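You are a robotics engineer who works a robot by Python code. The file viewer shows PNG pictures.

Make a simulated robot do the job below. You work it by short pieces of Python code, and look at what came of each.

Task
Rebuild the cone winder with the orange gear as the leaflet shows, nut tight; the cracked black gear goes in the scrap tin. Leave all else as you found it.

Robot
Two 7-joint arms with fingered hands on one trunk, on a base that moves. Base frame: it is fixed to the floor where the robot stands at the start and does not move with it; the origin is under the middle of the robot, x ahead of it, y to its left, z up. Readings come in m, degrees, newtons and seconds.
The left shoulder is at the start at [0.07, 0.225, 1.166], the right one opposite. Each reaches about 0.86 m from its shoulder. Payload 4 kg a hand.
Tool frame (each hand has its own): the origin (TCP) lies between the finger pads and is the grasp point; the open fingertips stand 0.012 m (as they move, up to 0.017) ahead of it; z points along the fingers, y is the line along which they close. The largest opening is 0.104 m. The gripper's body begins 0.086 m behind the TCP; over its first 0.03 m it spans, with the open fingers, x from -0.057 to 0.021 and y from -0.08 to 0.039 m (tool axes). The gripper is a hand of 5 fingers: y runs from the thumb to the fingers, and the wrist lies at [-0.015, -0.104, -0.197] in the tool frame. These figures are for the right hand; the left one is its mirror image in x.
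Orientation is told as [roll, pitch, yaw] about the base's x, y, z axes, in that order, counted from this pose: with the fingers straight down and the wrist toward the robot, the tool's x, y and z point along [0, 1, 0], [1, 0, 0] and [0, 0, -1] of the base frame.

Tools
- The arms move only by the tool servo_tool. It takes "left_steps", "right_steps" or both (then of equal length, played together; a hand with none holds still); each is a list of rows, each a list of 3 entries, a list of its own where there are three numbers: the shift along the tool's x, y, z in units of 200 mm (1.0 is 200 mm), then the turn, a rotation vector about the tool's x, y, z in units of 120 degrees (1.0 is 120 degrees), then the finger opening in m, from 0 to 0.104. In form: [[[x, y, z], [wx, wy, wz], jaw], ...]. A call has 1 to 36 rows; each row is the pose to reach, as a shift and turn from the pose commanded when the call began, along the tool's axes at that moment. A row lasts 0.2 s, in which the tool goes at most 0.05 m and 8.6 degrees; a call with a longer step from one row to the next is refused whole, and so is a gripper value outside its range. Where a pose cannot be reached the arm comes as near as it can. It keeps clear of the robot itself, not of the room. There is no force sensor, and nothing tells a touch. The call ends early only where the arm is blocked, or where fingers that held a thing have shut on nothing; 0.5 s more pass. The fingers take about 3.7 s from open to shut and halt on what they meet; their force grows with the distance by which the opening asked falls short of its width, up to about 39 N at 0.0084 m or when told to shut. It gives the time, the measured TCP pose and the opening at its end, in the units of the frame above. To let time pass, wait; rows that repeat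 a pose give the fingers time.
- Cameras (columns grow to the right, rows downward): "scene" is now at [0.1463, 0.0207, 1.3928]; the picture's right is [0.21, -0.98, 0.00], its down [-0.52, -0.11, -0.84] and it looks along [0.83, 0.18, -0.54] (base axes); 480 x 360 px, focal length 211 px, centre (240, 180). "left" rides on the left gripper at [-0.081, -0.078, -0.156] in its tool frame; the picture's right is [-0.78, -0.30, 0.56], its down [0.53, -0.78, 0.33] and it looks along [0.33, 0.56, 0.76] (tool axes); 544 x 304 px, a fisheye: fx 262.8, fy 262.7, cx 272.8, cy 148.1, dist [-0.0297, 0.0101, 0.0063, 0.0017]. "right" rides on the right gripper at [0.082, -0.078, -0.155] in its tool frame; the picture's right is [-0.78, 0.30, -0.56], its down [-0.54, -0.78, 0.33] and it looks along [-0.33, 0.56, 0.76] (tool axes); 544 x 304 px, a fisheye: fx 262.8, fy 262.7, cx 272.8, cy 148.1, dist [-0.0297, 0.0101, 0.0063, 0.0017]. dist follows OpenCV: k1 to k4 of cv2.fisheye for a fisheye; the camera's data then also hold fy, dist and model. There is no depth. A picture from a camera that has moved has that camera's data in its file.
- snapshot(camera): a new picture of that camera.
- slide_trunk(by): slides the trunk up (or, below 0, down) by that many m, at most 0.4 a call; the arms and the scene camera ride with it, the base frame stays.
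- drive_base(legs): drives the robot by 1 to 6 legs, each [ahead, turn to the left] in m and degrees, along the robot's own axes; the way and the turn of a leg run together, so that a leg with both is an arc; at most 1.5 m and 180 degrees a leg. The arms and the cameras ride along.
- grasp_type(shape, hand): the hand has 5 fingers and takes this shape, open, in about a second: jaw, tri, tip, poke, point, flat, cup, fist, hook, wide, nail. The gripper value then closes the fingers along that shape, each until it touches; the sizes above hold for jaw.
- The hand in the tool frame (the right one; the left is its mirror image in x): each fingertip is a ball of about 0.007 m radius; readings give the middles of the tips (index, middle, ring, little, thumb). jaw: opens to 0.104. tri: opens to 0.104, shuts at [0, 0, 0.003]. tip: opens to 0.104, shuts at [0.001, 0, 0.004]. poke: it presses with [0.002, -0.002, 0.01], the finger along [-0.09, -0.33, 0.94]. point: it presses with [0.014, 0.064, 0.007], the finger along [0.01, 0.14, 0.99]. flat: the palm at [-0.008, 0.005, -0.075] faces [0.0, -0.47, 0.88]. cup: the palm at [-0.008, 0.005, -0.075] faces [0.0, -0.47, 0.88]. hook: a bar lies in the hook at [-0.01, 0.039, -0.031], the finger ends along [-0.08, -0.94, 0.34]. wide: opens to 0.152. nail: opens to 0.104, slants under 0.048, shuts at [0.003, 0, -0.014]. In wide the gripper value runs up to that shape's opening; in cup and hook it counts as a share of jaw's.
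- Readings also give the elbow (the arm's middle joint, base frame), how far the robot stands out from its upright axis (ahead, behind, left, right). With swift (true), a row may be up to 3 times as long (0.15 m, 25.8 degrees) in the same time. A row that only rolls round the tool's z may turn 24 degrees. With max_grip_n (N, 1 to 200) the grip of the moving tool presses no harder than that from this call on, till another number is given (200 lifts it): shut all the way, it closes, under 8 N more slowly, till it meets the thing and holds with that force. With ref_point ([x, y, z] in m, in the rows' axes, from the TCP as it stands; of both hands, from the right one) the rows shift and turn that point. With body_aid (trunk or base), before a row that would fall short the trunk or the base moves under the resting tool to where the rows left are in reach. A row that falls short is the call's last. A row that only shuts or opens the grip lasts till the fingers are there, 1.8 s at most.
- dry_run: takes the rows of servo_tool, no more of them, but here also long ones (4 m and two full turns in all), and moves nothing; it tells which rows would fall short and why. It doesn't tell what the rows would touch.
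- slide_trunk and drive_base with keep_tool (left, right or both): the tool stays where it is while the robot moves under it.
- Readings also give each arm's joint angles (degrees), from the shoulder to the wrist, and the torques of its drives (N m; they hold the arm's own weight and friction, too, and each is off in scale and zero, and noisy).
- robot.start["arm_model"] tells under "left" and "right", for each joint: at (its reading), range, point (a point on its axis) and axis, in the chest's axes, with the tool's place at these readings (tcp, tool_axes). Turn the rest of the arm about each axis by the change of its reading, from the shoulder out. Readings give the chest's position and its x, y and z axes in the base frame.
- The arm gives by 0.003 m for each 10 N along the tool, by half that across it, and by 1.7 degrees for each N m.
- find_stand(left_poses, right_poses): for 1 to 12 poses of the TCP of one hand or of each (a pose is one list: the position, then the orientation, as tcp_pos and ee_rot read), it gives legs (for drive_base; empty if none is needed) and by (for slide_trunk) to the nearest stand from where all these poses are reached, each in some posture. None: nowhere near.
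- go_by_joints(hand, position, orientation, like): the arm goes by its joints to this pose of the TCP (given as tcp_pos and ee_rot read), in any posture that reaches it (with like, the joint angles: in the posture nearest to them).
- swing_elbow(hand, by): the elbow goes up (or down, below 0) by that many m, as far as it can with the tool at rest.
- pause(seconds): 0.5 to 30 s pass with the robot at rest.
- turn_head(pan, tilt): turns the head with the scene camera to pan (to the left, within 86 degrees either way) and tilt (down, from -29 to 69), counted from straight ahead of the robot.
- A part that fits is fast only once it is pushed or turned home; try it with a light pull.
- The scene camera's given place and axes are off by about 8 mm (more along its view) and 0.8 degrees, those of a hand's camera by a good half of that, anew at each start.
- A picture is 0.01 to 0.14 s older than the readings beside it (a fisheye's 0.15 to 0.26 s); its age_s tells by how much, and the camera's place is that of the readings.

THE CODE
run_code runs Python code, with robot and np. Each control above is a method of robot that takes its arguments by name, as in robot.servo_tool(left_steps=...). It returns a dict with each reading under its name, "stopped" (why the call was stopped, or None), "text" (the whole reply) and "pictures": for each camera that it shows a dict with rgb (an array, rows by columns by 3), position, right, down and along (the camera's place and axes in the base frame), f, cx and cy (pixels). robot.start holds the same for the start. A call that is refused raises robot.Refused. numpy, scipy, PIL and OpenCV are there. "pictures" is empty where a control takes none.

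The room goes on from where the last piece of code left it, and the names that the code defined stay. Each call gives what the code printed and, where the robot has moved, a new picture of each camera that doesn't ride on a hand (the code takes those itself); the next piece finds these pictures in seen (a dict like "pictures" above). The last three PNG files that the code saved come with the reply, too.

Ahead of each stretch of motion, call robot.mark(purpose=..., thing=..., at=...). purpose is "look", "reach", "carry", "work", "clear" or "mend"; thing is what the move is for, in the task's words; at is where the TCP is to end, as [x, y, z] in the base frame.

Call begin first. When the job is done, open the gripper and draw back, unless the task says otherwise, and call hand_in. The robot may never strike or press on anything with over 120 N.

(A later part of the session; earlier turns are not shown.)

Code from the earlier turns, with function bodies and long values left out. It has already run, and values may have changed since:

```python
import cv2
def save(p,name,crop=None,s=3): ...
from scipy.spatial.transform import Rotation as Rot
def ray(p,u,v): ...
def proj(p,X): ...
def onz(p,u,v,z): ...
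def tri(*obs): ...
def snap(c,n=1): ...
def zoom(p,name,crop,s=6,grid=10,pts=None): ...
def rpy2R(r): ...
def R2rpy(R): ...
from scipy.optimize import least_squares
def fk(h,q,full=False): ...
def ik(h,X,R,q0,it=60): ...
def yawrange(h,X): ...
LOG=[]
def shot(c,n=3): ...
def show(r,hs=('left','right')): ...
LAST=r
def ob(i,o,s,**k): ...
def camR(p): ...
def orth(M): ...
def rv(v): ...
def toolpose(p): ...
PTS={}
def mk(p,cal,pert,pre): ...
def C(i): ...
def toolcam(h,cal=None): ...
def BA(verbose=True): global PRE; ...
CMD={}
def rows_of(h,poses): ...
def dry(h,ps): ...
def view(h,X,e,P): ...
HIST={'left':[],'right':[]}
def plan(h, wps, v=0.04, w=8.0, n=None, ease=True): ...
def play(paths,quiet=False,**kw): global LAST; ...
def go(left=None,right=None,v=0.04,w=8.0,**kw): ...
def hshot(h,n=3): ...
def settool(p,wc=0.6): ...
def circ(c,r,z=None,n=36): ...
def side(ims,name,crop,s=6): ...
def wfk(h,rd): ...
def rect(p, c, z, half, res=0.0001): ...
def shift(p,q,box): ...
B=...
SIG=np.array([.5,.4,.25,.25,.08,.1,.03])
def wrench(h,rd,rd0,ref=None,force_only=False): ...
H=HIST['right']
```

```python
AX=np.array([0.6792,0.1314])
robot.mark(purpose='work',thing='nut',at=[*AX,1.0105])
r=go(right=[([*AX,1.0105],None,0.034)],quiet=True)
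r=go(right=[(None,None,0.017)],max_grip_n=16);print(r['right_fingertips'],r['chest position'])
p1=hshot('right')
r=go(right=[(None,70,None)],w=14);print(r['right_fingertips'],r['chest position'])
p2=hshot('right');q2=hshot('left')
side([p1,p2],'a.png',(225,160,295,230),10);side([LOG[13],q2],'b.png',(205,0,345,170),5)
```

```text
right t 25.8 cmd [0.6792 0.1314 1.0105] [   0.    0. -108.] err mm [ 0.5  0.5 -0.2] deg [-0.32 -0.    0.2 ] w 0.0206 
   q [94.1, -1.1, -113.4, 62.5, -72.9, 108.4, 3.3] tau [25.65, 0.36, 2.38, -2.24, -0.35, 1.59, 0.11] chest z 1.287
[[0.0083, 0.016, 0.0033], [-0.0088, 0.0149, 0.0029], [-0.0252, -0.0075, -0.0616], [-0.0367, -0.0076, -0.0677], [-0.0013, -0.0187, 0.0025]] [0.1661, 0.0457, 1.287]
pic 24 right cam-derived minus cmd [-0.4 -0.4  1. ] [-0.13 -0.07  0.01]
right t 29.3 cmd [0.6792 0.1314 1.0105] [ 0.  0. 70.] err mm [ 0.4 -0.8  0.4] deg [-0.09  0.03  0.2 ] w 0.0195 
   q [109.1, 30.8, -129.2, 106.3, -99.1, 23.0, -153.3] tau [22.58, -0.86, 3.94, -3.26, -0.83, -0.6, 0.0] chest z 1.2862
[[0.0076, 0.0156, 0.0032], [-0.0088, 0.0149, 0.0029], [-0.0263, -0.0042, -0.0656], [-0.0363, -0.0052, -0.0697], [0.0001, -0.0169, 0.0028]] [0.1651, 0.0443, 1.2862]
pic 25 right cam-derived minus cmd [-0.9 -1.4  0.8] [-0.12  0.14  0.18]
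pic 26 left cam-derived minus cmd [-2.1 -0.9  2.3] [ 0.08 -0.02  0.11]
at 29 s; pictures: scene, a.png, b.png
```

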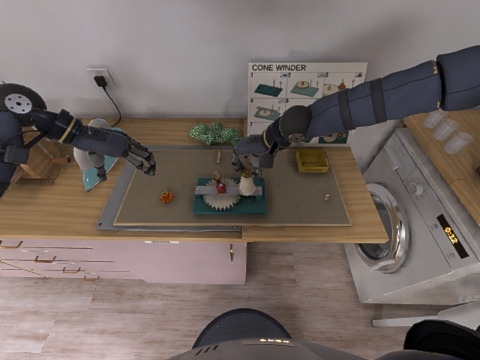

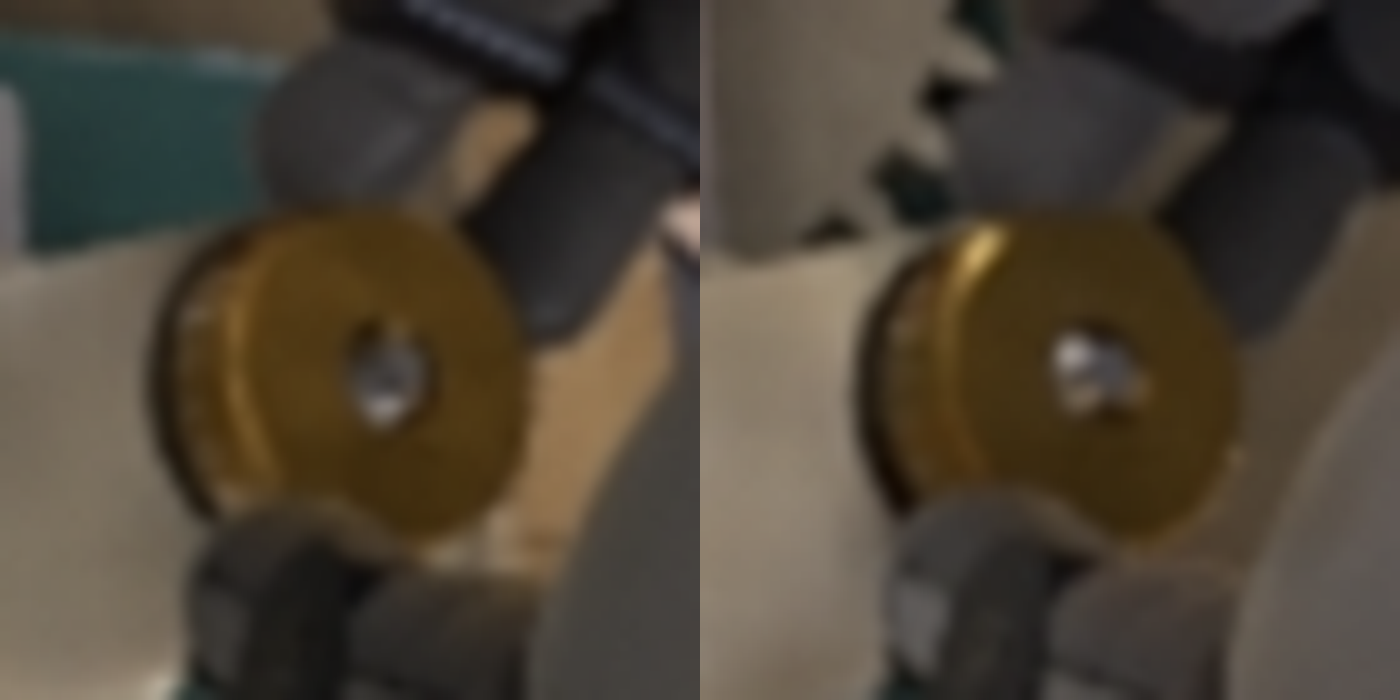

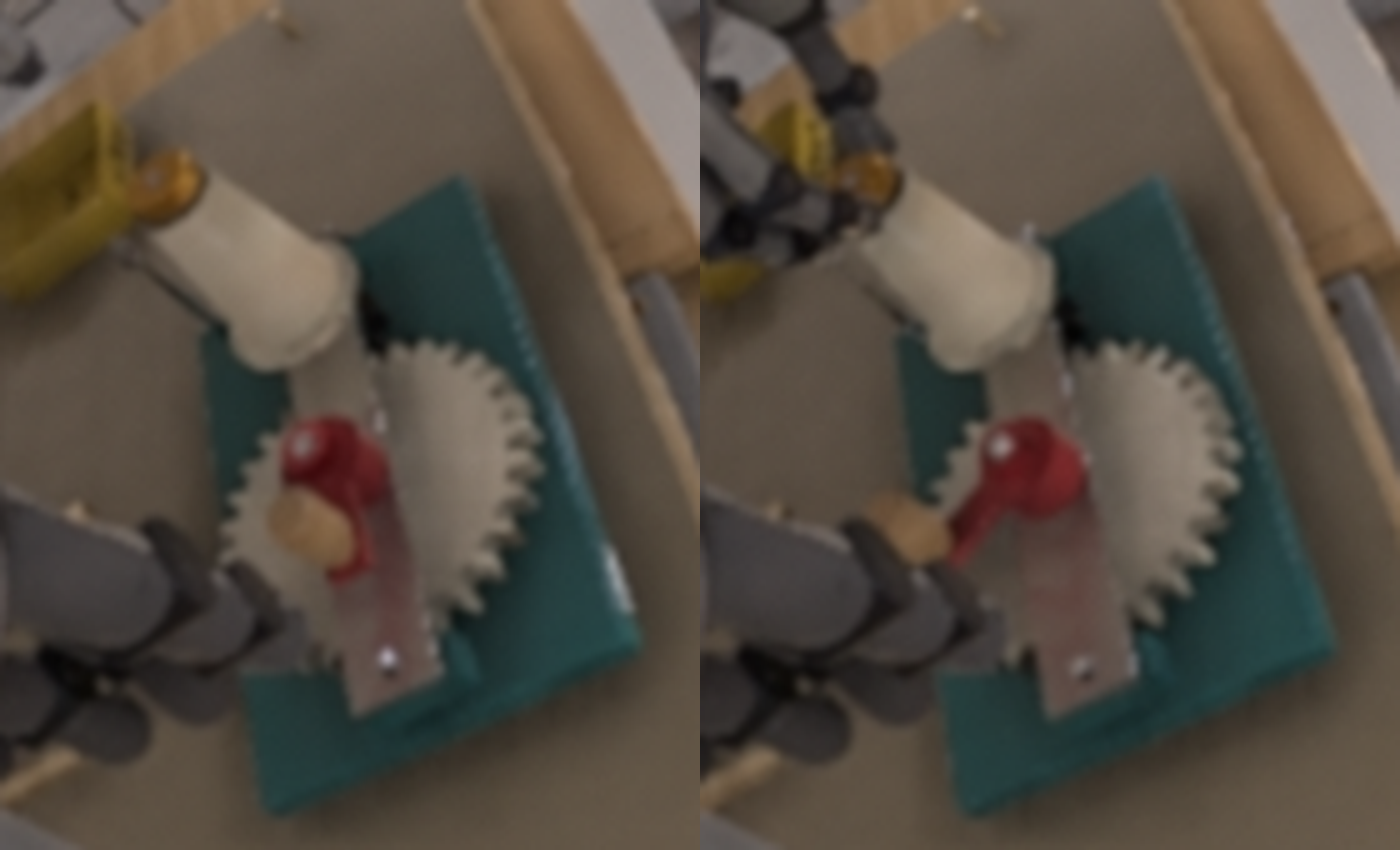

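```python
r=go(right=[([*AX,1.0130],None,None)]);print(r['right_fingertips'],r['chest position'])
p3=hshot('right');q3=hshot('left')
BN=dict(nut=(250,186,276,208),flange=(188,190,215,235),br=(200,243,240,268))
print({k:shift(p2,p3,b) for k,b in BN.items()});print({k:shift(LOG[21],p2,b) for k,b in BN.items()})
side([p2,p3],'a.png',(225,160,295,230),10);side([q2,q3],'b.png',(215,15,265,65),12)
```

```text
right t 30.0 cmd [0.6792 0.1314 1.013 ] [ 0.  0. 70.] err mm [-0.9 -0.1 -1.3] deg [-0.15  0.16  0.1 ] w 0.0195 
   q [109.2, 30.7, -129.1, 106.4, -99.1, 23.2, -153.0] tau [24.62, -1.46, 5.31, -3.0, -0.81, -1.35, 0.1] chest z 1.2855
[[0.0092, 0.015, 0.0029], [-0.0084, 0.0161, 0.0047], [-0.0263, -0.0042, -0.0656], [-0.0363, -0.0052, -0.0697], [0.0001, -0.0169, 0.0028]] [0.1666, 0.0443, 1.2855]
pic 27 right cam-derived minus cmd [-0.  -1.6 -1.9] [-0.25  0.09  0.04]
pic 28 left cam-derived minus cmd [-1.7 -0.9  2.1] [0.07 0.   0.11]
{'nut': array([-0.86,  0.32,  0.8 ]), 'flange': array([-0.41,  0.48,  1.  ]), 'br': array([-0.46, -0.14,  0.99])}
{'nut': array([-0.79, -1.57,  0.66]), 'flange': array([-0.63, -0.51,  0.99]), 'br': array([-1.07, -0.86,  0.98])}
at 30 s; pictures: scene, a.png, b.png
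```

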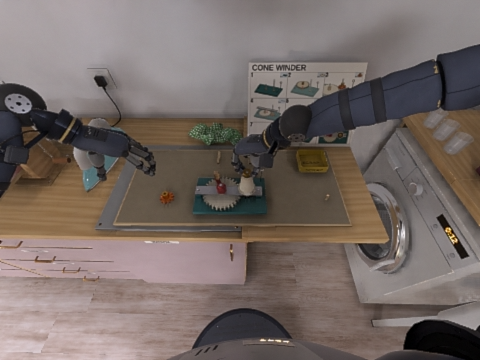

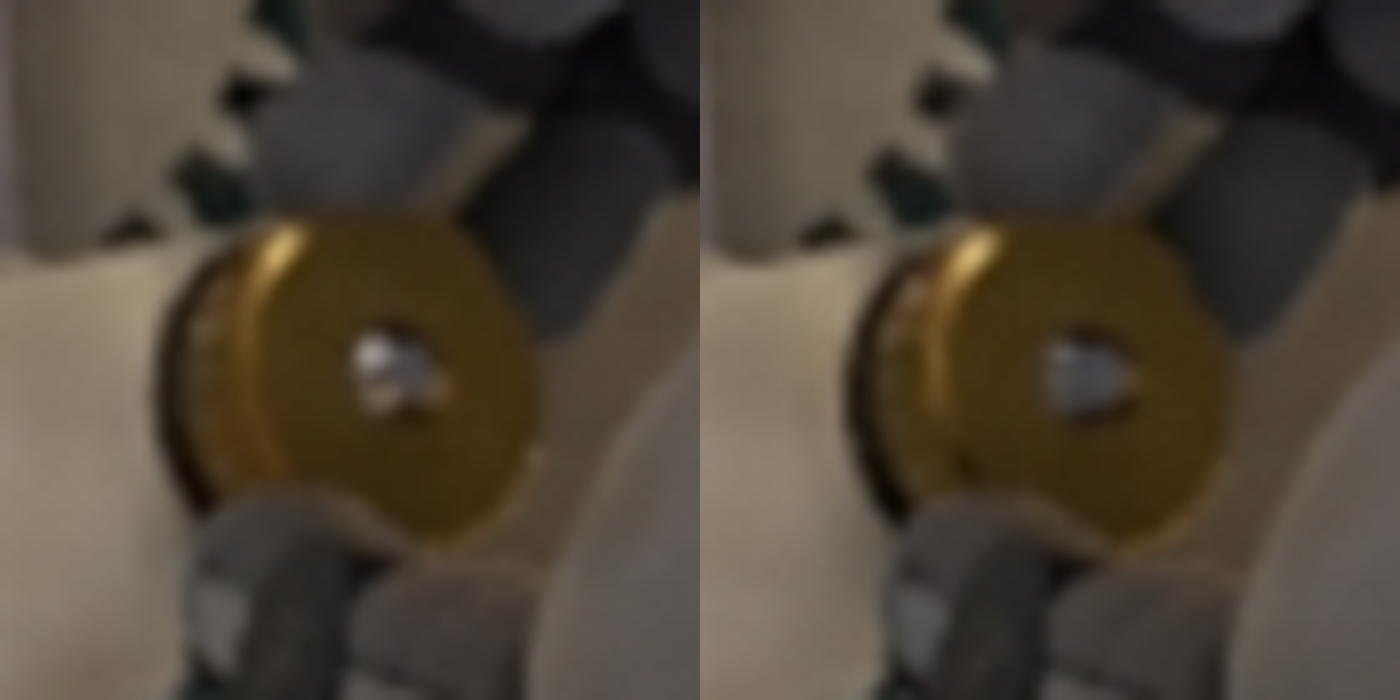

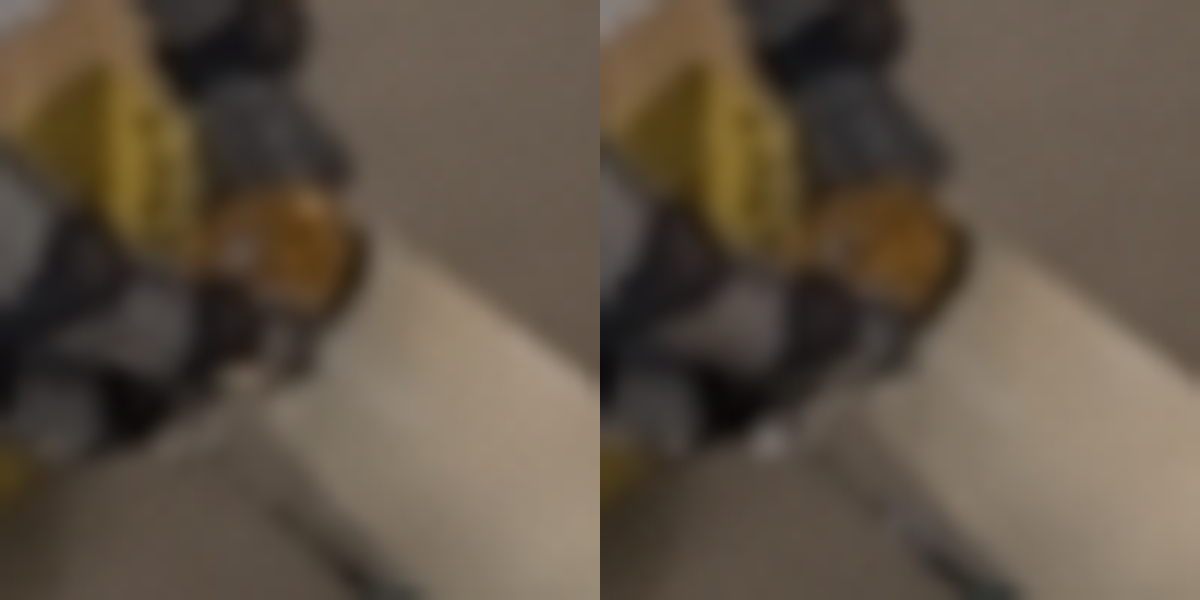

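```python
from scipy.ndimage import map_coordinates,gaussian_filter
def edges(p,P,T,rng=3.0,chan=None):
    # strongest colour edge along the image normal at each model point
    uv=proj(p,P);t=proj(p,P+T*1e-4)-uv;t/=np.linalg.norm(t,axis=1)[:,None];n=np.stack([t[:,1],-t[:,0]],1)
    s=np.arange(-rng,rng+.01,.1);Q=uv[:,None]+n[:,None]*s[None,:,None]
    im=p['rgb'].astype(float) if chan is None else chan(p['rgb'].astype(float))[...,None]
    V=np.stack([map_coordinates(gaussian_filter(im[...,c],.5),[Q[...,1],Q[...,0]],order=3,mode='nearest') for c in range(im.shape[2])],-1)
    g=np.linalg.norm(np.gradient(V,axis=1),axis=2);k=g.argmax(1);ok=(k>0)&(k<len(s)-1)
    return Q[np.arange(len(k)),k],n,ok,g.max(1)*10
def fitcirc(p,c,r,free='xy',ang=None,rng=3.0,chan=None,n=72):
    a=np.radians(np.linspace(0,360,n,endpoint=False) if ang is None else np.array(ang))
    U=np.stack([np.cos(a),np.sin(a),0*a],1);T=np.stack([-np.sin(a),np.cos(a),0*a],1)
    v=np.r_[c,r].astype(float);ix=['xyzr'.index(k) for k in free]
    for it in range(3):
        E,nn,ok,g=edges(p,v[:3]+v[3]*U,T,rng if it==0 else min(rng,1.6),chan)
        def f(x):
            w=v.copy();w[ix]=x;return (((proj(p,w[:3]+w[3]*U)-E)*nn).sum(1))[ok]
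        s=least_squares(f,v[ix],loss='cauchy',f_scale=.3,x_scale=.001);v[ix]=s.x
    return v,round(float(np.median(np.abs(s.fun))),2)
yel=lambda a:100*(a[...,0]-a[...,2])/(a.sum(2)+30)
def nutm(p):
    q=dict(toolcam('right'));q['rgb']=p['rgb']
    v,e=fitcirc(q,[0,0,0],0.014,'z',ang=np.arange(75,215,4),chan=yel,rng=4)
    v2,e2=fitcirc(q,[0,0,0.082],0.028,'z',ang=np.arange(-90,10,4),rng=4)
    return 'nut top',round(v[2]*1e3,1),e,'flange',round(v2[2]*1e3,1),e2
print(nutm(LOG[21]),nutm(LOG[22]))
def seq(h,items):
    # several stretches played as one call
    keep=list(CMD[h]);out=[]
    for wps,kw in items:
        p=plan(h,wps,**kw);out+=p;CMD[h]=list(p[-1])
    CMD[h]=keep;return out
def unscrew(z):
    robot.mark(purpose='work',thing='nut',at=[*AX,z])
    play({'right':seq('right',[([([*AX,z],None,0.040)],{}),([(None,None,0.040)],{}),([(None,None,0.040)],{}),([(None,None,0.040)],{}),([(None,-108,0.040)],dict(w=22))])})
    a=hshot('right');print(nutm(a))
    r=play({'right':seq('right',[([(None,None,0.017)],{}),([(None,70,None)],dict(w=15)),([([*AX,z+0.003],None,None)],{})])},max_grip_n=12);print(r['right_fingertips'])
    b=hshot('right');print(nutm(b));return a,b
a,b=unscrew(1.0105)
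side([LOG[22],a,b],'a.png',(230,165,290,225),8)
```

```text
('nut top', np.float64(-1.8), 0.32, 'flange', np.float64(77.3), 0.3) ('nut top', np.float64(3.0), 0.29, 'flange', np.float64(80.9), 0.3)
right t 33.3 cmd [0.6792 0.1314 1.0105] [   0.    0. -108.] err mm [-1.3 -0.4  0.1] deg [-0.16  0.16 -0.3 ] w 0.0401 
   q [93.1, -0.6, -111.8, 62.6, -74.2, 109.4, 3.8] tau [25.28, -0.95, 2.74, -2.67, -0.45, 1.03, 0.02] chest z 1.2878
pic 29 right cam-derived minus cmd [-0.7 -0.6  0.2] [-0.07  0.1  -0.22]
('nut top', np.float64(2.0), 0.31, 'flange', np.float64(82.8), 0.28)
right t 37.4 cmd [0.6792 0.1314 1.0135] [ 0.  0. 70.] err mm [-0.4 -0.5 -2. ] deg [-0.12  0.26  0.1 ] w 0.0197 
   q [108.4, 31.6, -127.8, 106.4, -98.8, 24.2, -154.0] tau [26.48, -0.4, 5.55, -2.7, -0.63, -0.99, 0.08] chest z 1.2862
[[0.0094, 0.0158, 0.0033], [-0.0083, 0.0176, 0.0025], [-0.0246, -0.0058, -0.0663], [-0.0367, -0.006, -0.0703], [-0.0002, -0.0174, 0.0015]]
pic 30 right cam-derived minus cmd [-0.3 -0.2 -1.2] [-0.11  0.29  0.1 ]
('nut top', np.float64(1.7), 0.4, 'flange', np.float64(80.7), 0.1)
at 37 s; pictures: scene, a.png
```

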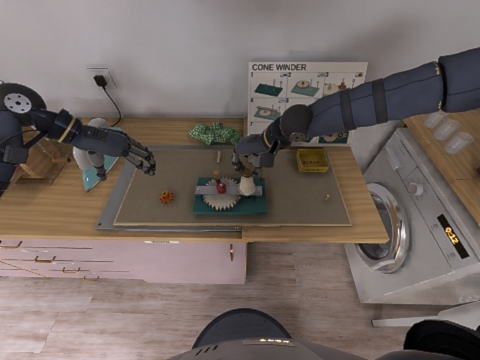

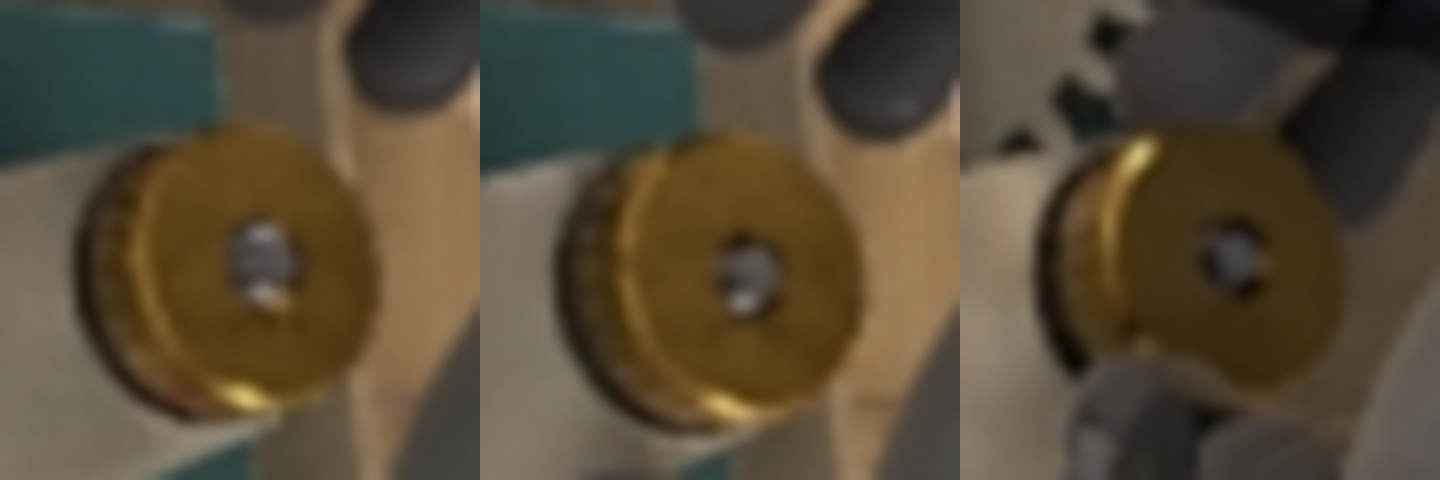

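```python
def shift2(p,q,box,chan=None,mask=None):
    x0,y0,x1,y1=box
    f=(lambda a:a.mean(2)) if chan is None else chan
    a=f(p['rgb'].astype(float)).astype(np.float32);b=f(q['rgb'].astype(float)).astype(np.float32)
    W=np.array([[1,0,x0],[0,1,y0]],np.float32)
    try: cc,W=cv2.findTransformECC(a[y0:y1,x0:x1],b,W,cv2.MOTION_TRANSLATION,(3,100,1e-6),None,1)
    except cv2.error: return None
    return np.array([W[0,2]-x0,W[1,2]-y0,cc]).round(2)
for k,b_ in dict(BR=(138,148,160,166),brR=(192,160,232,174),FR=(245,160,260,178),gear=(150,232,195,300),flange=(188,190,215,240),nutL=(234,184,248,216),nutR=(262,176,280,204),rest=(20,170,90,210),tin=(60,0,150,60)).items():
    print(k,shift2(LOG[22],LOG[29],b_))
q=hshot('left',8)
side([LOG[13],LOG[23],q],'a.png',(215,15,265,65),10)
side([LOG[22],LOG[29]],'b.png',(180,150,290,250),7)
```

```text
BR [-0.84  0.71  0.99]
brR [-0.44  0.63  0.99]
FR [-1.96  0.57  0.84]
gear [-0.05  1.31  0.99]
flange [-0.42  0.86  0.99]
nutL [0.27 1.17 0.96]
nutR [0.41 2.58 0.85]
rest [-0.8   0.97  0.98]
tin [-1.17 -0.14  0.95]
pic 31 left cam-derived minus cmd [-2.2 -0.9  1.3] [0.09 0.16 0.06]
at 37 s; pictures: a.png, b.png
```

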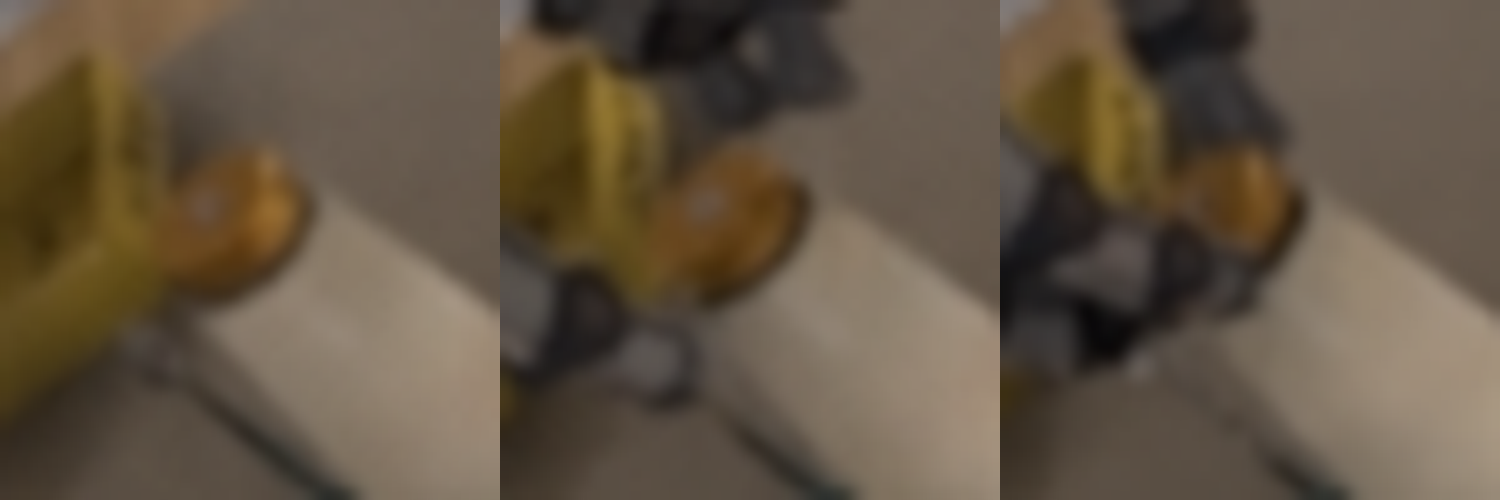

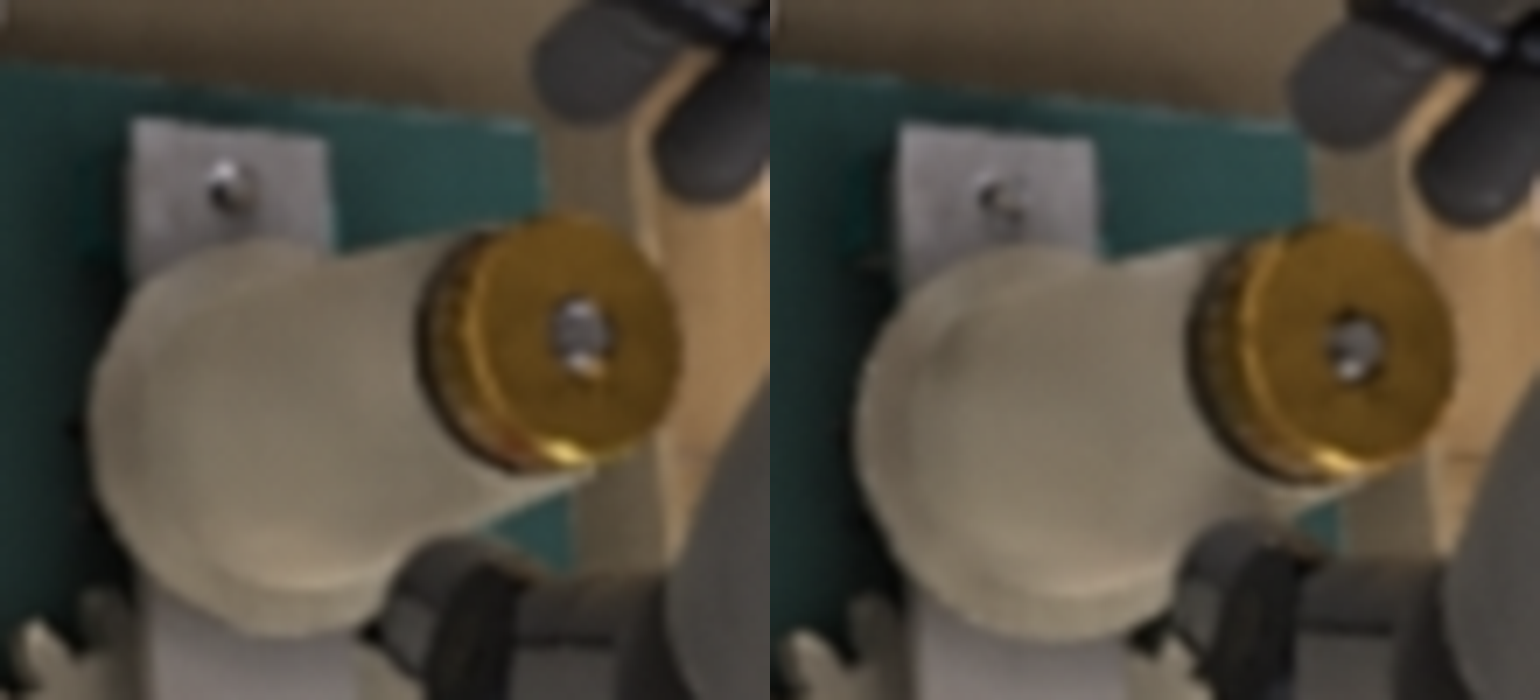

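```python
def windback(z):
    robot.mark(purpose='work',thing='nut',at=[*AX,z])
    play({'right':seq('right',[([([*AX,z],None,0.040)],{}),([(None,None,0.040)],{}),([(None,-108,0.040)],dict(w=22))])})
    a=hshot('right',6)
    print({k:shift2(LOG[22],a,b_)[:2].tolist() for k,b_ in dict(BR=(138,148,160,166),brR=(192,160,232,174),flange=(188,190,215,240),nutL=(234,184,248,216),rest=(20,170,90,210)).items()})
    return a
a=windback(1.0105);q=hshot('left',8)
side([LOG[13],LOG[23],q],'a.png',(215,15,265,65),10)
side([LOG[22],a],'b.png',(180,150,290,250),7)
```

```text
right t 40.3 cmd [0.6792 0.1314 1.0105] [   0.    0. -108.] err mm [-0.3 -0.8  0.9] deg [-0.29  0.09 -0.1 ] w 0.0396 
   q [94.1, -1.2, -113.6, 62.3, -72.6, 108.5, 3.4] tau [25.25, -0.72, 2.99, -2.57, -0.34, 1.19, 0.04] chest z 1.2866
pic 32 right cam-derived minus cmd [-0.3 -0.1  0.3] [-0.24  0.01 -0.21]
{'BR': [0.07, 0.15], 'brR': [0.56, 0.18], 'flange': [0.74, 0.03], 'nutL': [1.37, 0.39], 'rest': [0.72, 0.46]}
pic 33 left cam-derived minus cmd [-1.4 -0.6  0.3] [-0.14  0.05  0.01]
at 40 s; pictures: scene, a.png, b.png
```

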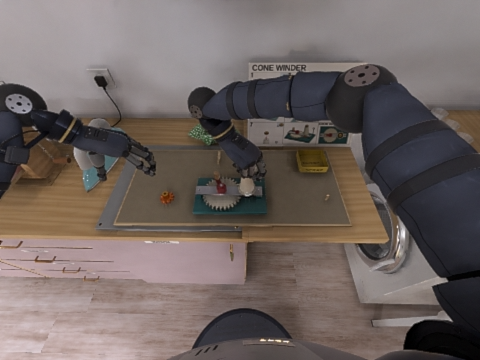

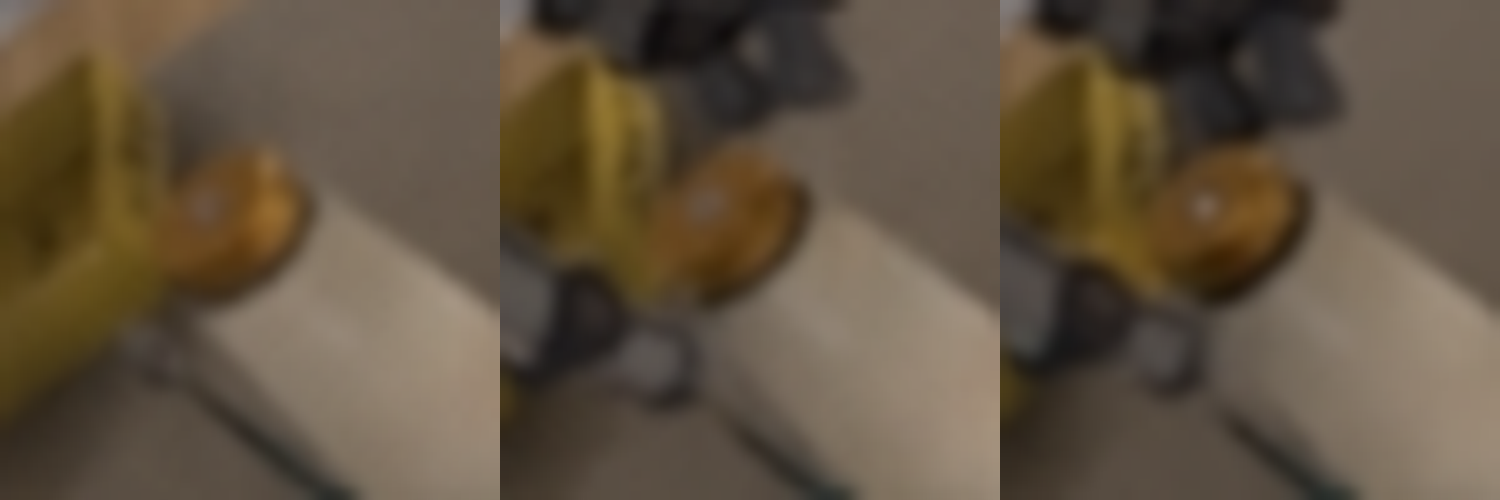

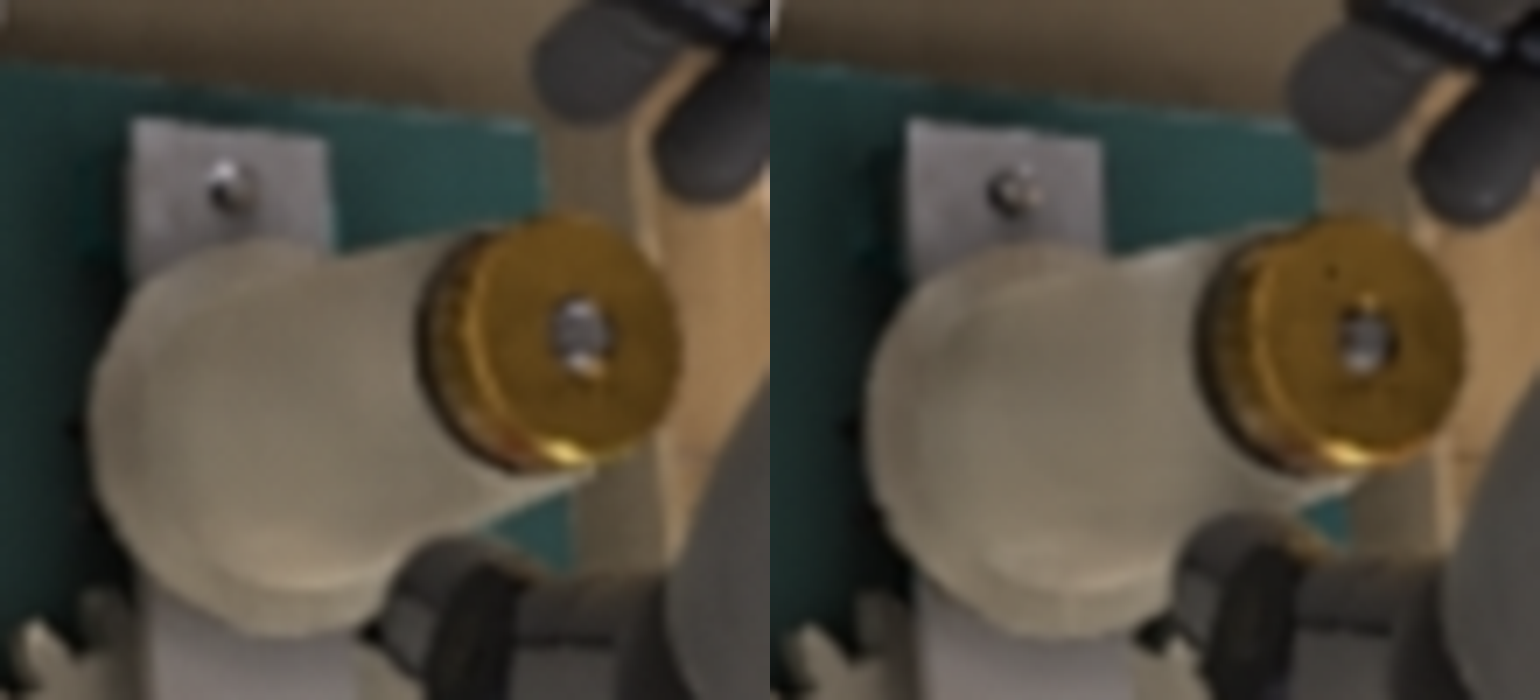

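```python
def turnoff(z):
    r=play({'right':seq('right',[([(None,None,0.017)],{}),([(None,70,None)],dict(w=15)),([([*AX,z+0.0035],None,None)],{})])},max_grip_n=12);print(r['right_fingertips'])
    b=hshot('right',5)
    print({k:shift2(LOG[30],b,b_)[:2].tolist() for k,b_ in dict(brR=(198,244,242,270),flange=(188,190,212,235),nutL=(234,184,248,208)).items()})
    return b
b=turnoff(1.0105);q=hshot('left',5);NST=4
side([LOG[30],b],'a.png',(230,165,290,225),8);side([LOG[31],q],'b.png',(215,15,265,65),10)
```

```text
right t 44.2 cmd [0.6792 0.1314 1.014 ] [ 0.  0. 70.] err mm [-1.   0.5 -1.1] deg [0.2  0.25 0.1 ] w 0.0195 
   q [108.5, 31.6, -128.2, 106.6, -99.7, 23.7, -153.1] tau [24.82, -1.13, 5.37, -1.7, -0.48, -1.01, 0.15] chest z 1.2859
[[0.0093, 0.0169, 0.0035], [-0.0083, 0.0162, 0.0039], [-0.025, -0.0058, -0.0658], [-0.0373, -0.0063, -0.07], [0.0004, -0.0182, 0.0026]]
pic 34 right cam-derived minus cmd [-0.3 -1.5 -2.1] [-0.07  0.15  0.02]
{'brR': [0.38, 0.15], 'flange': [0.17, -0.31], 'nutL': [0.37, -0.13]}
pic 35 left cam-derived minus cmd [-1.2 -0.3  1.6] [-0.04  0.11  0.04]
at 44 s; pictures: scene, a.png, b.png
```

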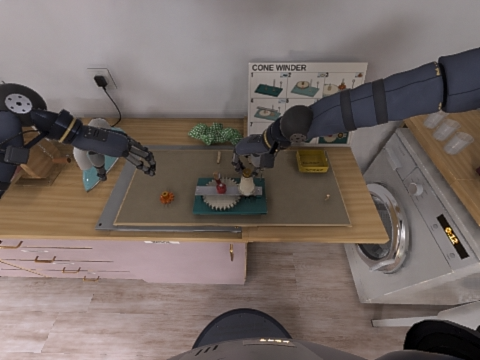

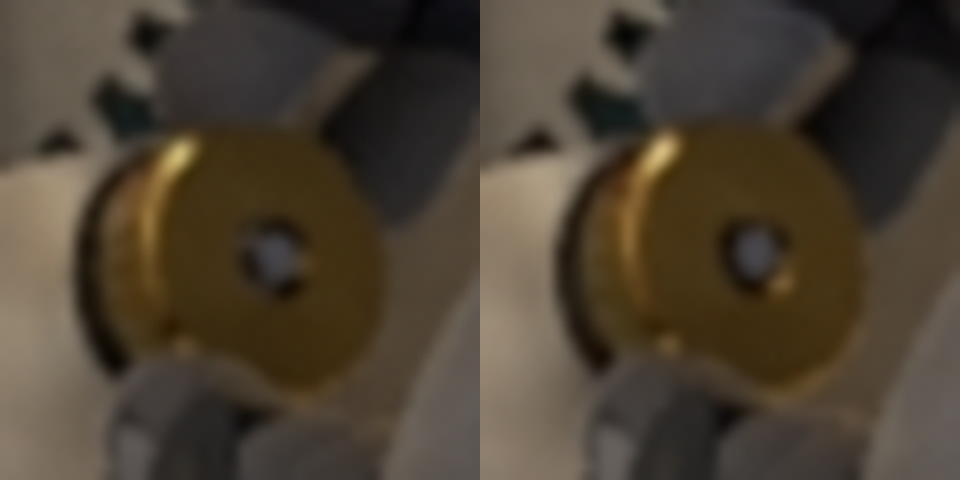

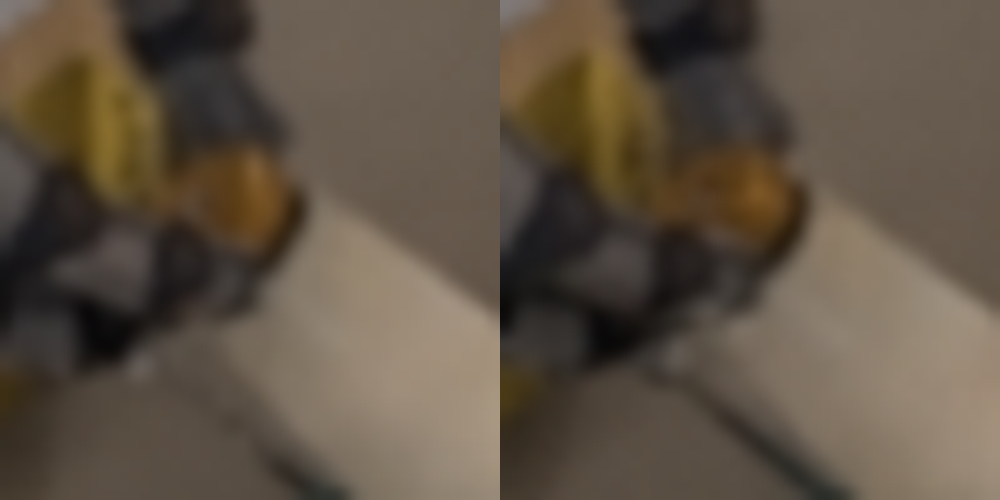

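```python
prev=b;As=[];Bs=[]
def zerr(p): return (toolpose(p)[0][2]+p['rd']['right_tcp_pos'][2]+wfk('right',p['rd'])[0][2])/3-p['cmd'][0][2]
print([round(zerr(LOG[i])*1e3,1) for i in (25,27,30,34)])
for k in range(2):
    z=1.0105+0.0005*(NST-3)
    As.append(windback(z));b=turnoff(z);NST+=1;Bs.append(b)
    d=shift2(prev,b,(198,244,242,270))[0];print('stroke',NST,'zerr',zerr(b),'d',d);prev=b
    if zerr(b)>-0.0004 or d<-1.0: break
side([LOG[22]]+As,'a.png',(230,165,290,225),8);side([LOG[30]]+Bs,'b.png',(230,165,290,225),8)
```

```text
[np.float64(0.7), np.float64(-1.6), np.float64(-1.2), np.float64(-1.8)]
right t 47.0 cmd [0.6792 0.1314 1.011 ] [   0.    0. -108.] err mm [ 0.2 -1.2 -0.4] deg [-0.06 -0.19 -0.2 ] w 0.0393 
   q [93.2, -0.4, -111.3, 62.9, -74.6, 109.7, 4.1] tau [25.88, -0.35, 2.83, -2.15, -0.45, 0.97, 0.03] chest z 1.2847
pic 36 right cam-derived minus cmd [ 1.6 -0.5  0.3] [-0.06 -0.17 -0.17]
{'BR': [-0.41, 0.71], 'brR': [-0.22, 0.68], 'flange': [-0.61, 0.83], 'nutL': [0.09, 1.44], 'rest': [-0.39, 0.99]}
right t 51.3 cmd [0.6792 0.1314 1.0145] [ 0.  0. 70.] err mm [ 0.1 -0.9 -1.4] deg [-0.12  0.26 -0.  ] w 0.0201 
   q [107.5, 32.2, -126.6, 106.4, -99.2, 25.2, -154.3] tau [26.48, -1.05, 5.98, -2.82, -0.73, -1.29, 0.06] chest z 1.2863
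[[0.0076, 0.0175, 0.0045], [-0.0094, 0.0169, 0.0024], [-0.0245, -0.0037, -0.0652], [-0.0376, -0.0067, -0.0696], [0.0, -0.0181, 0.0032]]
pic 37 right cam-derived minus cmd [-0.4 -1.  -2. ] [-0.16  0.38 -0.05]
{'brR': [0.09, -0.48], 'flange': [0.37, -0.35], 'nutL': [0.06, -0.42]}
stroke 5 zerr -0.0016272418038383307 d -0.27
right t 54.1 cmd [0.6792 0.1314 1.0115] [   0.    0. -108.] err mm [0.4 1.8 1. ] deg [-0.28 -0.22 -0.1 ] w 0.04 
   q [94.6, -1.1, -113.7, 62.6, -72.3, 108.4, 3.5] tau [25.5, 0.45, 3.01, -2.35, -0.48, 1.03, 0.02] chest z 1.2853
pic 38 right cam-derived minus cmd [-0.5 -0.1  1.1] [-0.14 -0.17 -0.2 ]
{'BR': [0.42, -0.11], 'brR': [0.6, 0.27], 'flange': [-0.08, 0.26], 'nutL': [0.11, 0.71], 'rest': [0.55, -0.87]}
right t 58.2 cmd [0.6792 0.1314 1.015 ] [ 0.  0. 70.] err mm [-1.1  0.5 -1.8] deg [0.13 0.06 0.  ] w 0.0199 
   q [108.8, 31.4, -128.3, 106.7, -99.6, 23.7, -152.9] tau [24.79, -2.32, 5.69, -2.63, -0.58, -1.41, 0.14] chest z 1.2857
[[0.0095, 0.015, 0.0037], [-0.0091, 0.0164, 0.0033], [-0.0251, -0.0041, -0.0667], [-0.037, -0.0061, -0.0704], [-0.0003, -0.0181, 0.0028]]
pic 39 right cam-derived minus cmd [-1.6  0.2 -2.5] [0.16 0.21 0.04]
{'brR': [0.22, 0.59], 'flange': [0.57, 0.55], 'nutL': [0.77, 0.68]}
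stroke 6 zerr -0.0020708555467332523 d 0.12
at 58 s; pictures: scene, a.png, b.png
```

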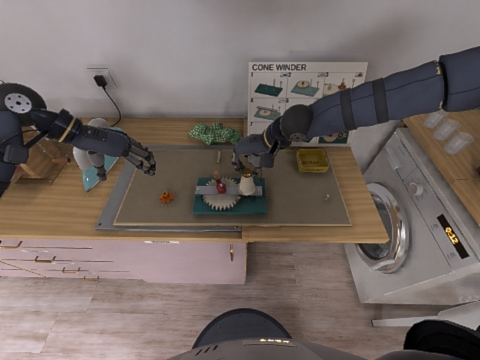

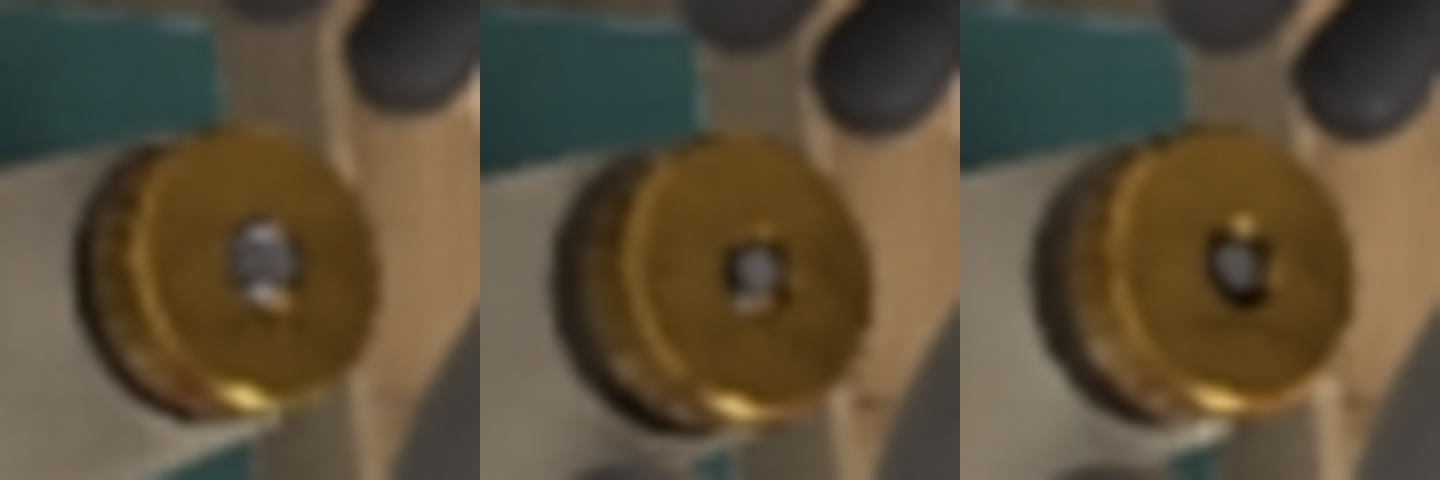

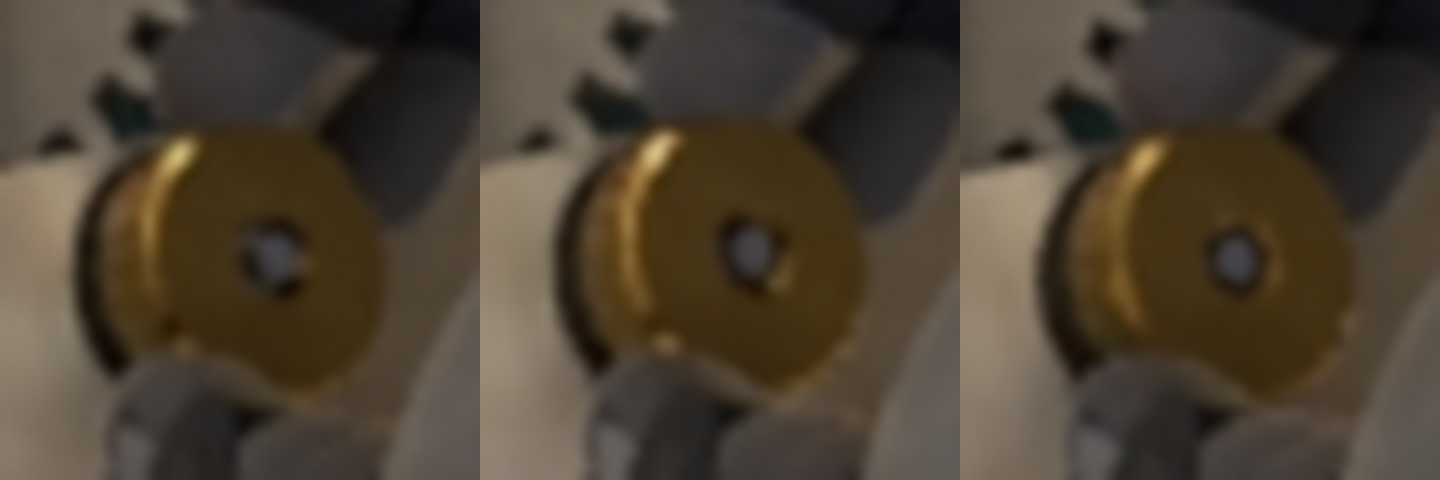

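```python
TURN=6*178
def stroke_off(z,y0=-135):
    robot.mark(purpose='work',thing='nut',at=[*AX,z])
    r=play({'right':seq('right',[([([*AX,z],None,0.040)],{}),([(None,None,0.040)],{}),([(None,y0,0.040)],dict(w=22)),([(None,None,0.040)],{}),([(None,None,0.017)],{}),([(None,70,None)],dict(w=16)),([([*AX,z+0.0035],None,None)],{})])},max_grip_n=12)
    print(r['right_fingertips'])
    b=hshot('right',4)
    print({k:shift2(LOG[30],b,b_)[:2].tolist() for k,b_ in dict(brR=(198,244,242,270),flange=(188,190,212,235),nutL=(234,184,248,208)).items()})
    return r,b
Bs=[]
for k in range(3):
    z=1.009+0.001*TURN/360
    r,b=stroke_off(z);TURN+=205;Bs.append(b)
    d=shift2(prev,b,(198,244,242,270))[0];print('turned',TURN,'zerr',zerr(b),'d',d);prev=b
    if r['stopped'] or zerr(b)>-0.0005 or d<-1.0: break
side(Bs,'b.png',(230,165,290,225),8)
```

```text
right t 59.4 cmd [0.6792 0.1314 1.0155] [ 0.  0. 70.] err mm [-0.4 -0.1 -2.3] deg [ 0.04 -0.22  6.8 ] w 0.0392 
   q [102.7, 34.5, -120.6, 104.2, -90.3, 28.2, -172.0] tau [23.25, -1.48, 4.12, -1.68, -0.55, -0.79, 0.09] chest z 1.2855
[[0.0094, 0.026, 0.0045], [-0.0081, 0.028, 0.0044], [-0.025, -0.0059, -0.0604], [-0.0364, -0.0085, -0.0651], [-0.0006, -0.0278, 0.0036]]
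pic 40 right cam-derived minus cmd [ 0.9 -0.3 -3.9] [-0.1 -0.1  6.7]
{'brR': [-4.78, -0.12], 'flange': [-0.36, 0.3], 'nutL': [0.11, -0.35]}
turned 1273 zerr -0.003446654090881296 d -4.9
at 59 s; pictures: scene, b.png
```

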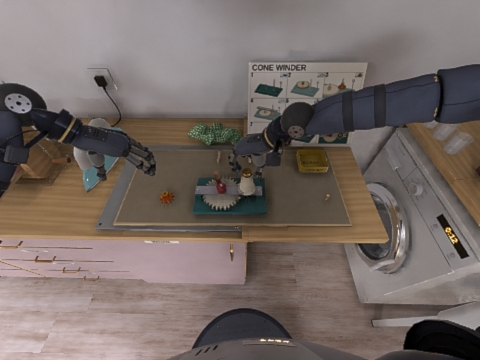

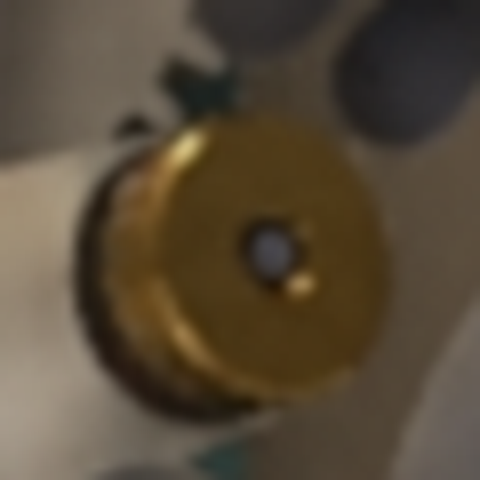

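```python
TURN=6*178
print(LAST['text']);print([k for k in LAST if k not in robot.start])
r=robot.dry_run(right_steps=[[[0,0,0],[0,0,0],0.04]]);print(r['text']);print({k:v for k,v in r.items() if k!='text'})
r=robot.dry_run(right_steps=[[[0,5,0],[0,0,0],0.04]]);print(r['text'])
r=robot.dry_run(right_steps=[[[5,0,0],[0,0,0],0.04]]);print(r['text'])
```

```text
clock: 59.4
left_tcp_pos: [0.5698, 0.4182, 1.0716]
left_ee_rot: [0.0, -0.1, -69.9]
left_width: 0.1037
left_shape: jaw
left_fingertips: [[-0.0056, 0.058, 0.0032], [0.0105, 0.0589, 0.0036], [0.0279, 0.0603, -0.0002], [0.0432, 0.0562, -0.019], [-0.0004, -0.0588, 0.0023]]
left_joint angles: [43.4, 49.8, -26.0, 99.1, 94.3, -94.2, -49.9]
left_joint torques: [14.03, 6.27, 6.3, 2.61, 0.49, 0.54, 0.01]
left_elbow: [0.2716, 0.5586, 1.1381]
right_tcp_pos: [0.6788, 0.1313, 1.0132]
right_ee_rot: [-0.2, -0.1, 76.8]
right_width: 0.0392
right_shape: tri
right_fingertips: [[0.0094, 0.026, 0.0045], [-0.0081, 0.028, 0.0044], [-0.025, -0.0059, -0.0604], [-0.0364, -0.0085, -0.0651], [-0.0006, -0.0278, 0.0036]]
right_joint angles: [102.7, 34.5, -120.6, 104.2, -90.3, 28.2, -172.0]
right_joint torques: [23.25, -1.48, 4.12, -1.68, -0.55, -0.79, 0.09]
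right_elbow: [0.6058, -0.2477, 1.3386]
right hand out of reach, approached as far as the arm can: row 3 (row 3: joint 7 at its end (1 is at the shoulder); short by 0.0 m and 3.0 degrees)
right joints allow a turn about the tool's z of: [0.0, 0.0]
trunk travel left (down, up): [-0.781, 0.159]
robot x, y, heading: [0.1657, 0.044, 15.0]
stands out: [0.584, 0.27, 0.551, 0.474]
chest position: [0.1651, 0.0449, 1.2855]
chest axes: [[0.9654, 0.2606, 0.0001], [-0.2606, 0.9654, -0.0003], [-0.0001, 0.0003, 1.0]]
head pan, tilt: [-5.1, 52.1]
['right hand out of reach, approached as far as the arm can', "right joints allow a turn about the tool's z of"]
every row is in reach
right fingertips at the last pose, as now bent (base frame): [[0.676, 0.159, 1.009], [0.692, 0.156, 1.009], [0.701, 0.12, 1.073], [0.711, 0.115, 1.078], [0.672, 0.104, 1.01]]
{'stopped': None, 'every row is in reach': '', 'right fingertips at the last pose, as now bent (base frame)': [[0.676, 0.159, 1.009], [0.692, 0.156, 1.009], [0.701, 0.12, 1.073], [0.711, 0.115, 1.078], [0.672, 0.104, 1.01]], 'pictures': {}}
right hand would fall short: row 1 (row 1: joint 7 at its end (1 is at the shoulder); short by 0.933 m and 0.0 degrees; no clear posture reaches the last pose from here; with body_aid the robot looks for a place from which the rows are in reach)
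right fingertips at the last pose, as now bent (base frame): [[0.903, 1.133, 1.008], [0.919, 1.13, 1.008], [0.928, 1.094, 1.072], [0.938, 1.088, 1.077], [0.899, 1.078, 1.009]]
right hand would fall short: row 1 (row 1: the arm would meet the robot's body; short by 0.661 m and 0.0 degrees; no clear posture reaches the last pose from here; with body_aid the robot looks for a place from which the rows are in reach)
right fingertips at the last pose, as now bent (base frame): [[-0.298, 0.386, 1.008], [-0.282, 0.383, 1.008], [-0.273, 0.347, 1.072], [-0.262, 0.342, 1.077], [-0.302, 0.331, 1.009]]
at 59 s; pictures: scene
```

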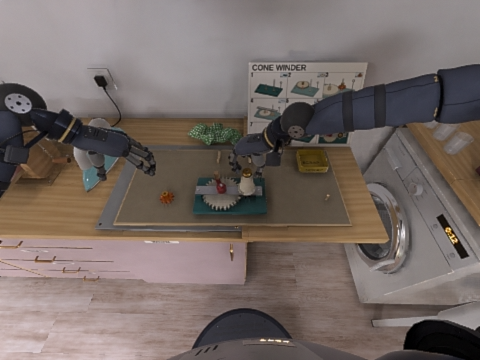

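```python
def synccmd(h,n=8,apply=True):
    g=np.random.default_rng(1);D=[]
    for k in range(n):
        t=g.normal(size=3);t*=1.5/np.linalg.norm(t)*(k%4>0);w=Rot.random(random_state=k).as_rotvec(degrees=True)
        r=robot.dry_run(**{h+'_steps':[[(t/0.2).tolist(),(w/120).tolist(),0.04]]})
        D.append((t,Rot.from_rotvec(w,degrees=True).as_matrix(),np.array(r[h+' fingertips at the last pose, as now bent (base frame)'])))
    X0,R0_,_=CMD[h]
    def f(x):
        X=X0+x[:3];R=rv(x[3:6])@R0_;F=x[6:].reshape(5,3)
        return np.concatenate([(X+(t+F@W.T)@R.T-T).ravel() for t,W,T in D])
    s=least_squares(f,np.r_[np.zeros(6),np.ravel(LAST[h+'_fingertips'])])
    X=X0+s.x[:3];R=rv(s.x[3:6])@R0_
    print(h,'aim',X,R2rpy(R).round(2),'change mm',(s.x[:3]*1e3).round(2),'deg',np.degrees(s.x[3:6]).round(2),'rms',s.fun.std().round(5))
    if apply: CMD[h][0]=X;CMD[h][1]=R
    return s.x[:6]
import time
t0=time.time(); synccmd('right'); synccmd('left'); print(time.time()-t0)
CMD['right'][2]=0.04
```

```text
right aim [0.6784 0.1315 1.0127] [-0.04  0.01 76.88] change mm [-0.76  0.09 -2.81] deg [-0.03 -0.03  6.88] rms 0.00026
left aim [0.5708 0.419  1.0707] [ -0.01   0.   -69.95] change mm [ 0.78 -1.04  0.72] deg [-0.    0.    0.05] rms 0.00028
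7.726219415664673
at 59 s; pictures: scene
```

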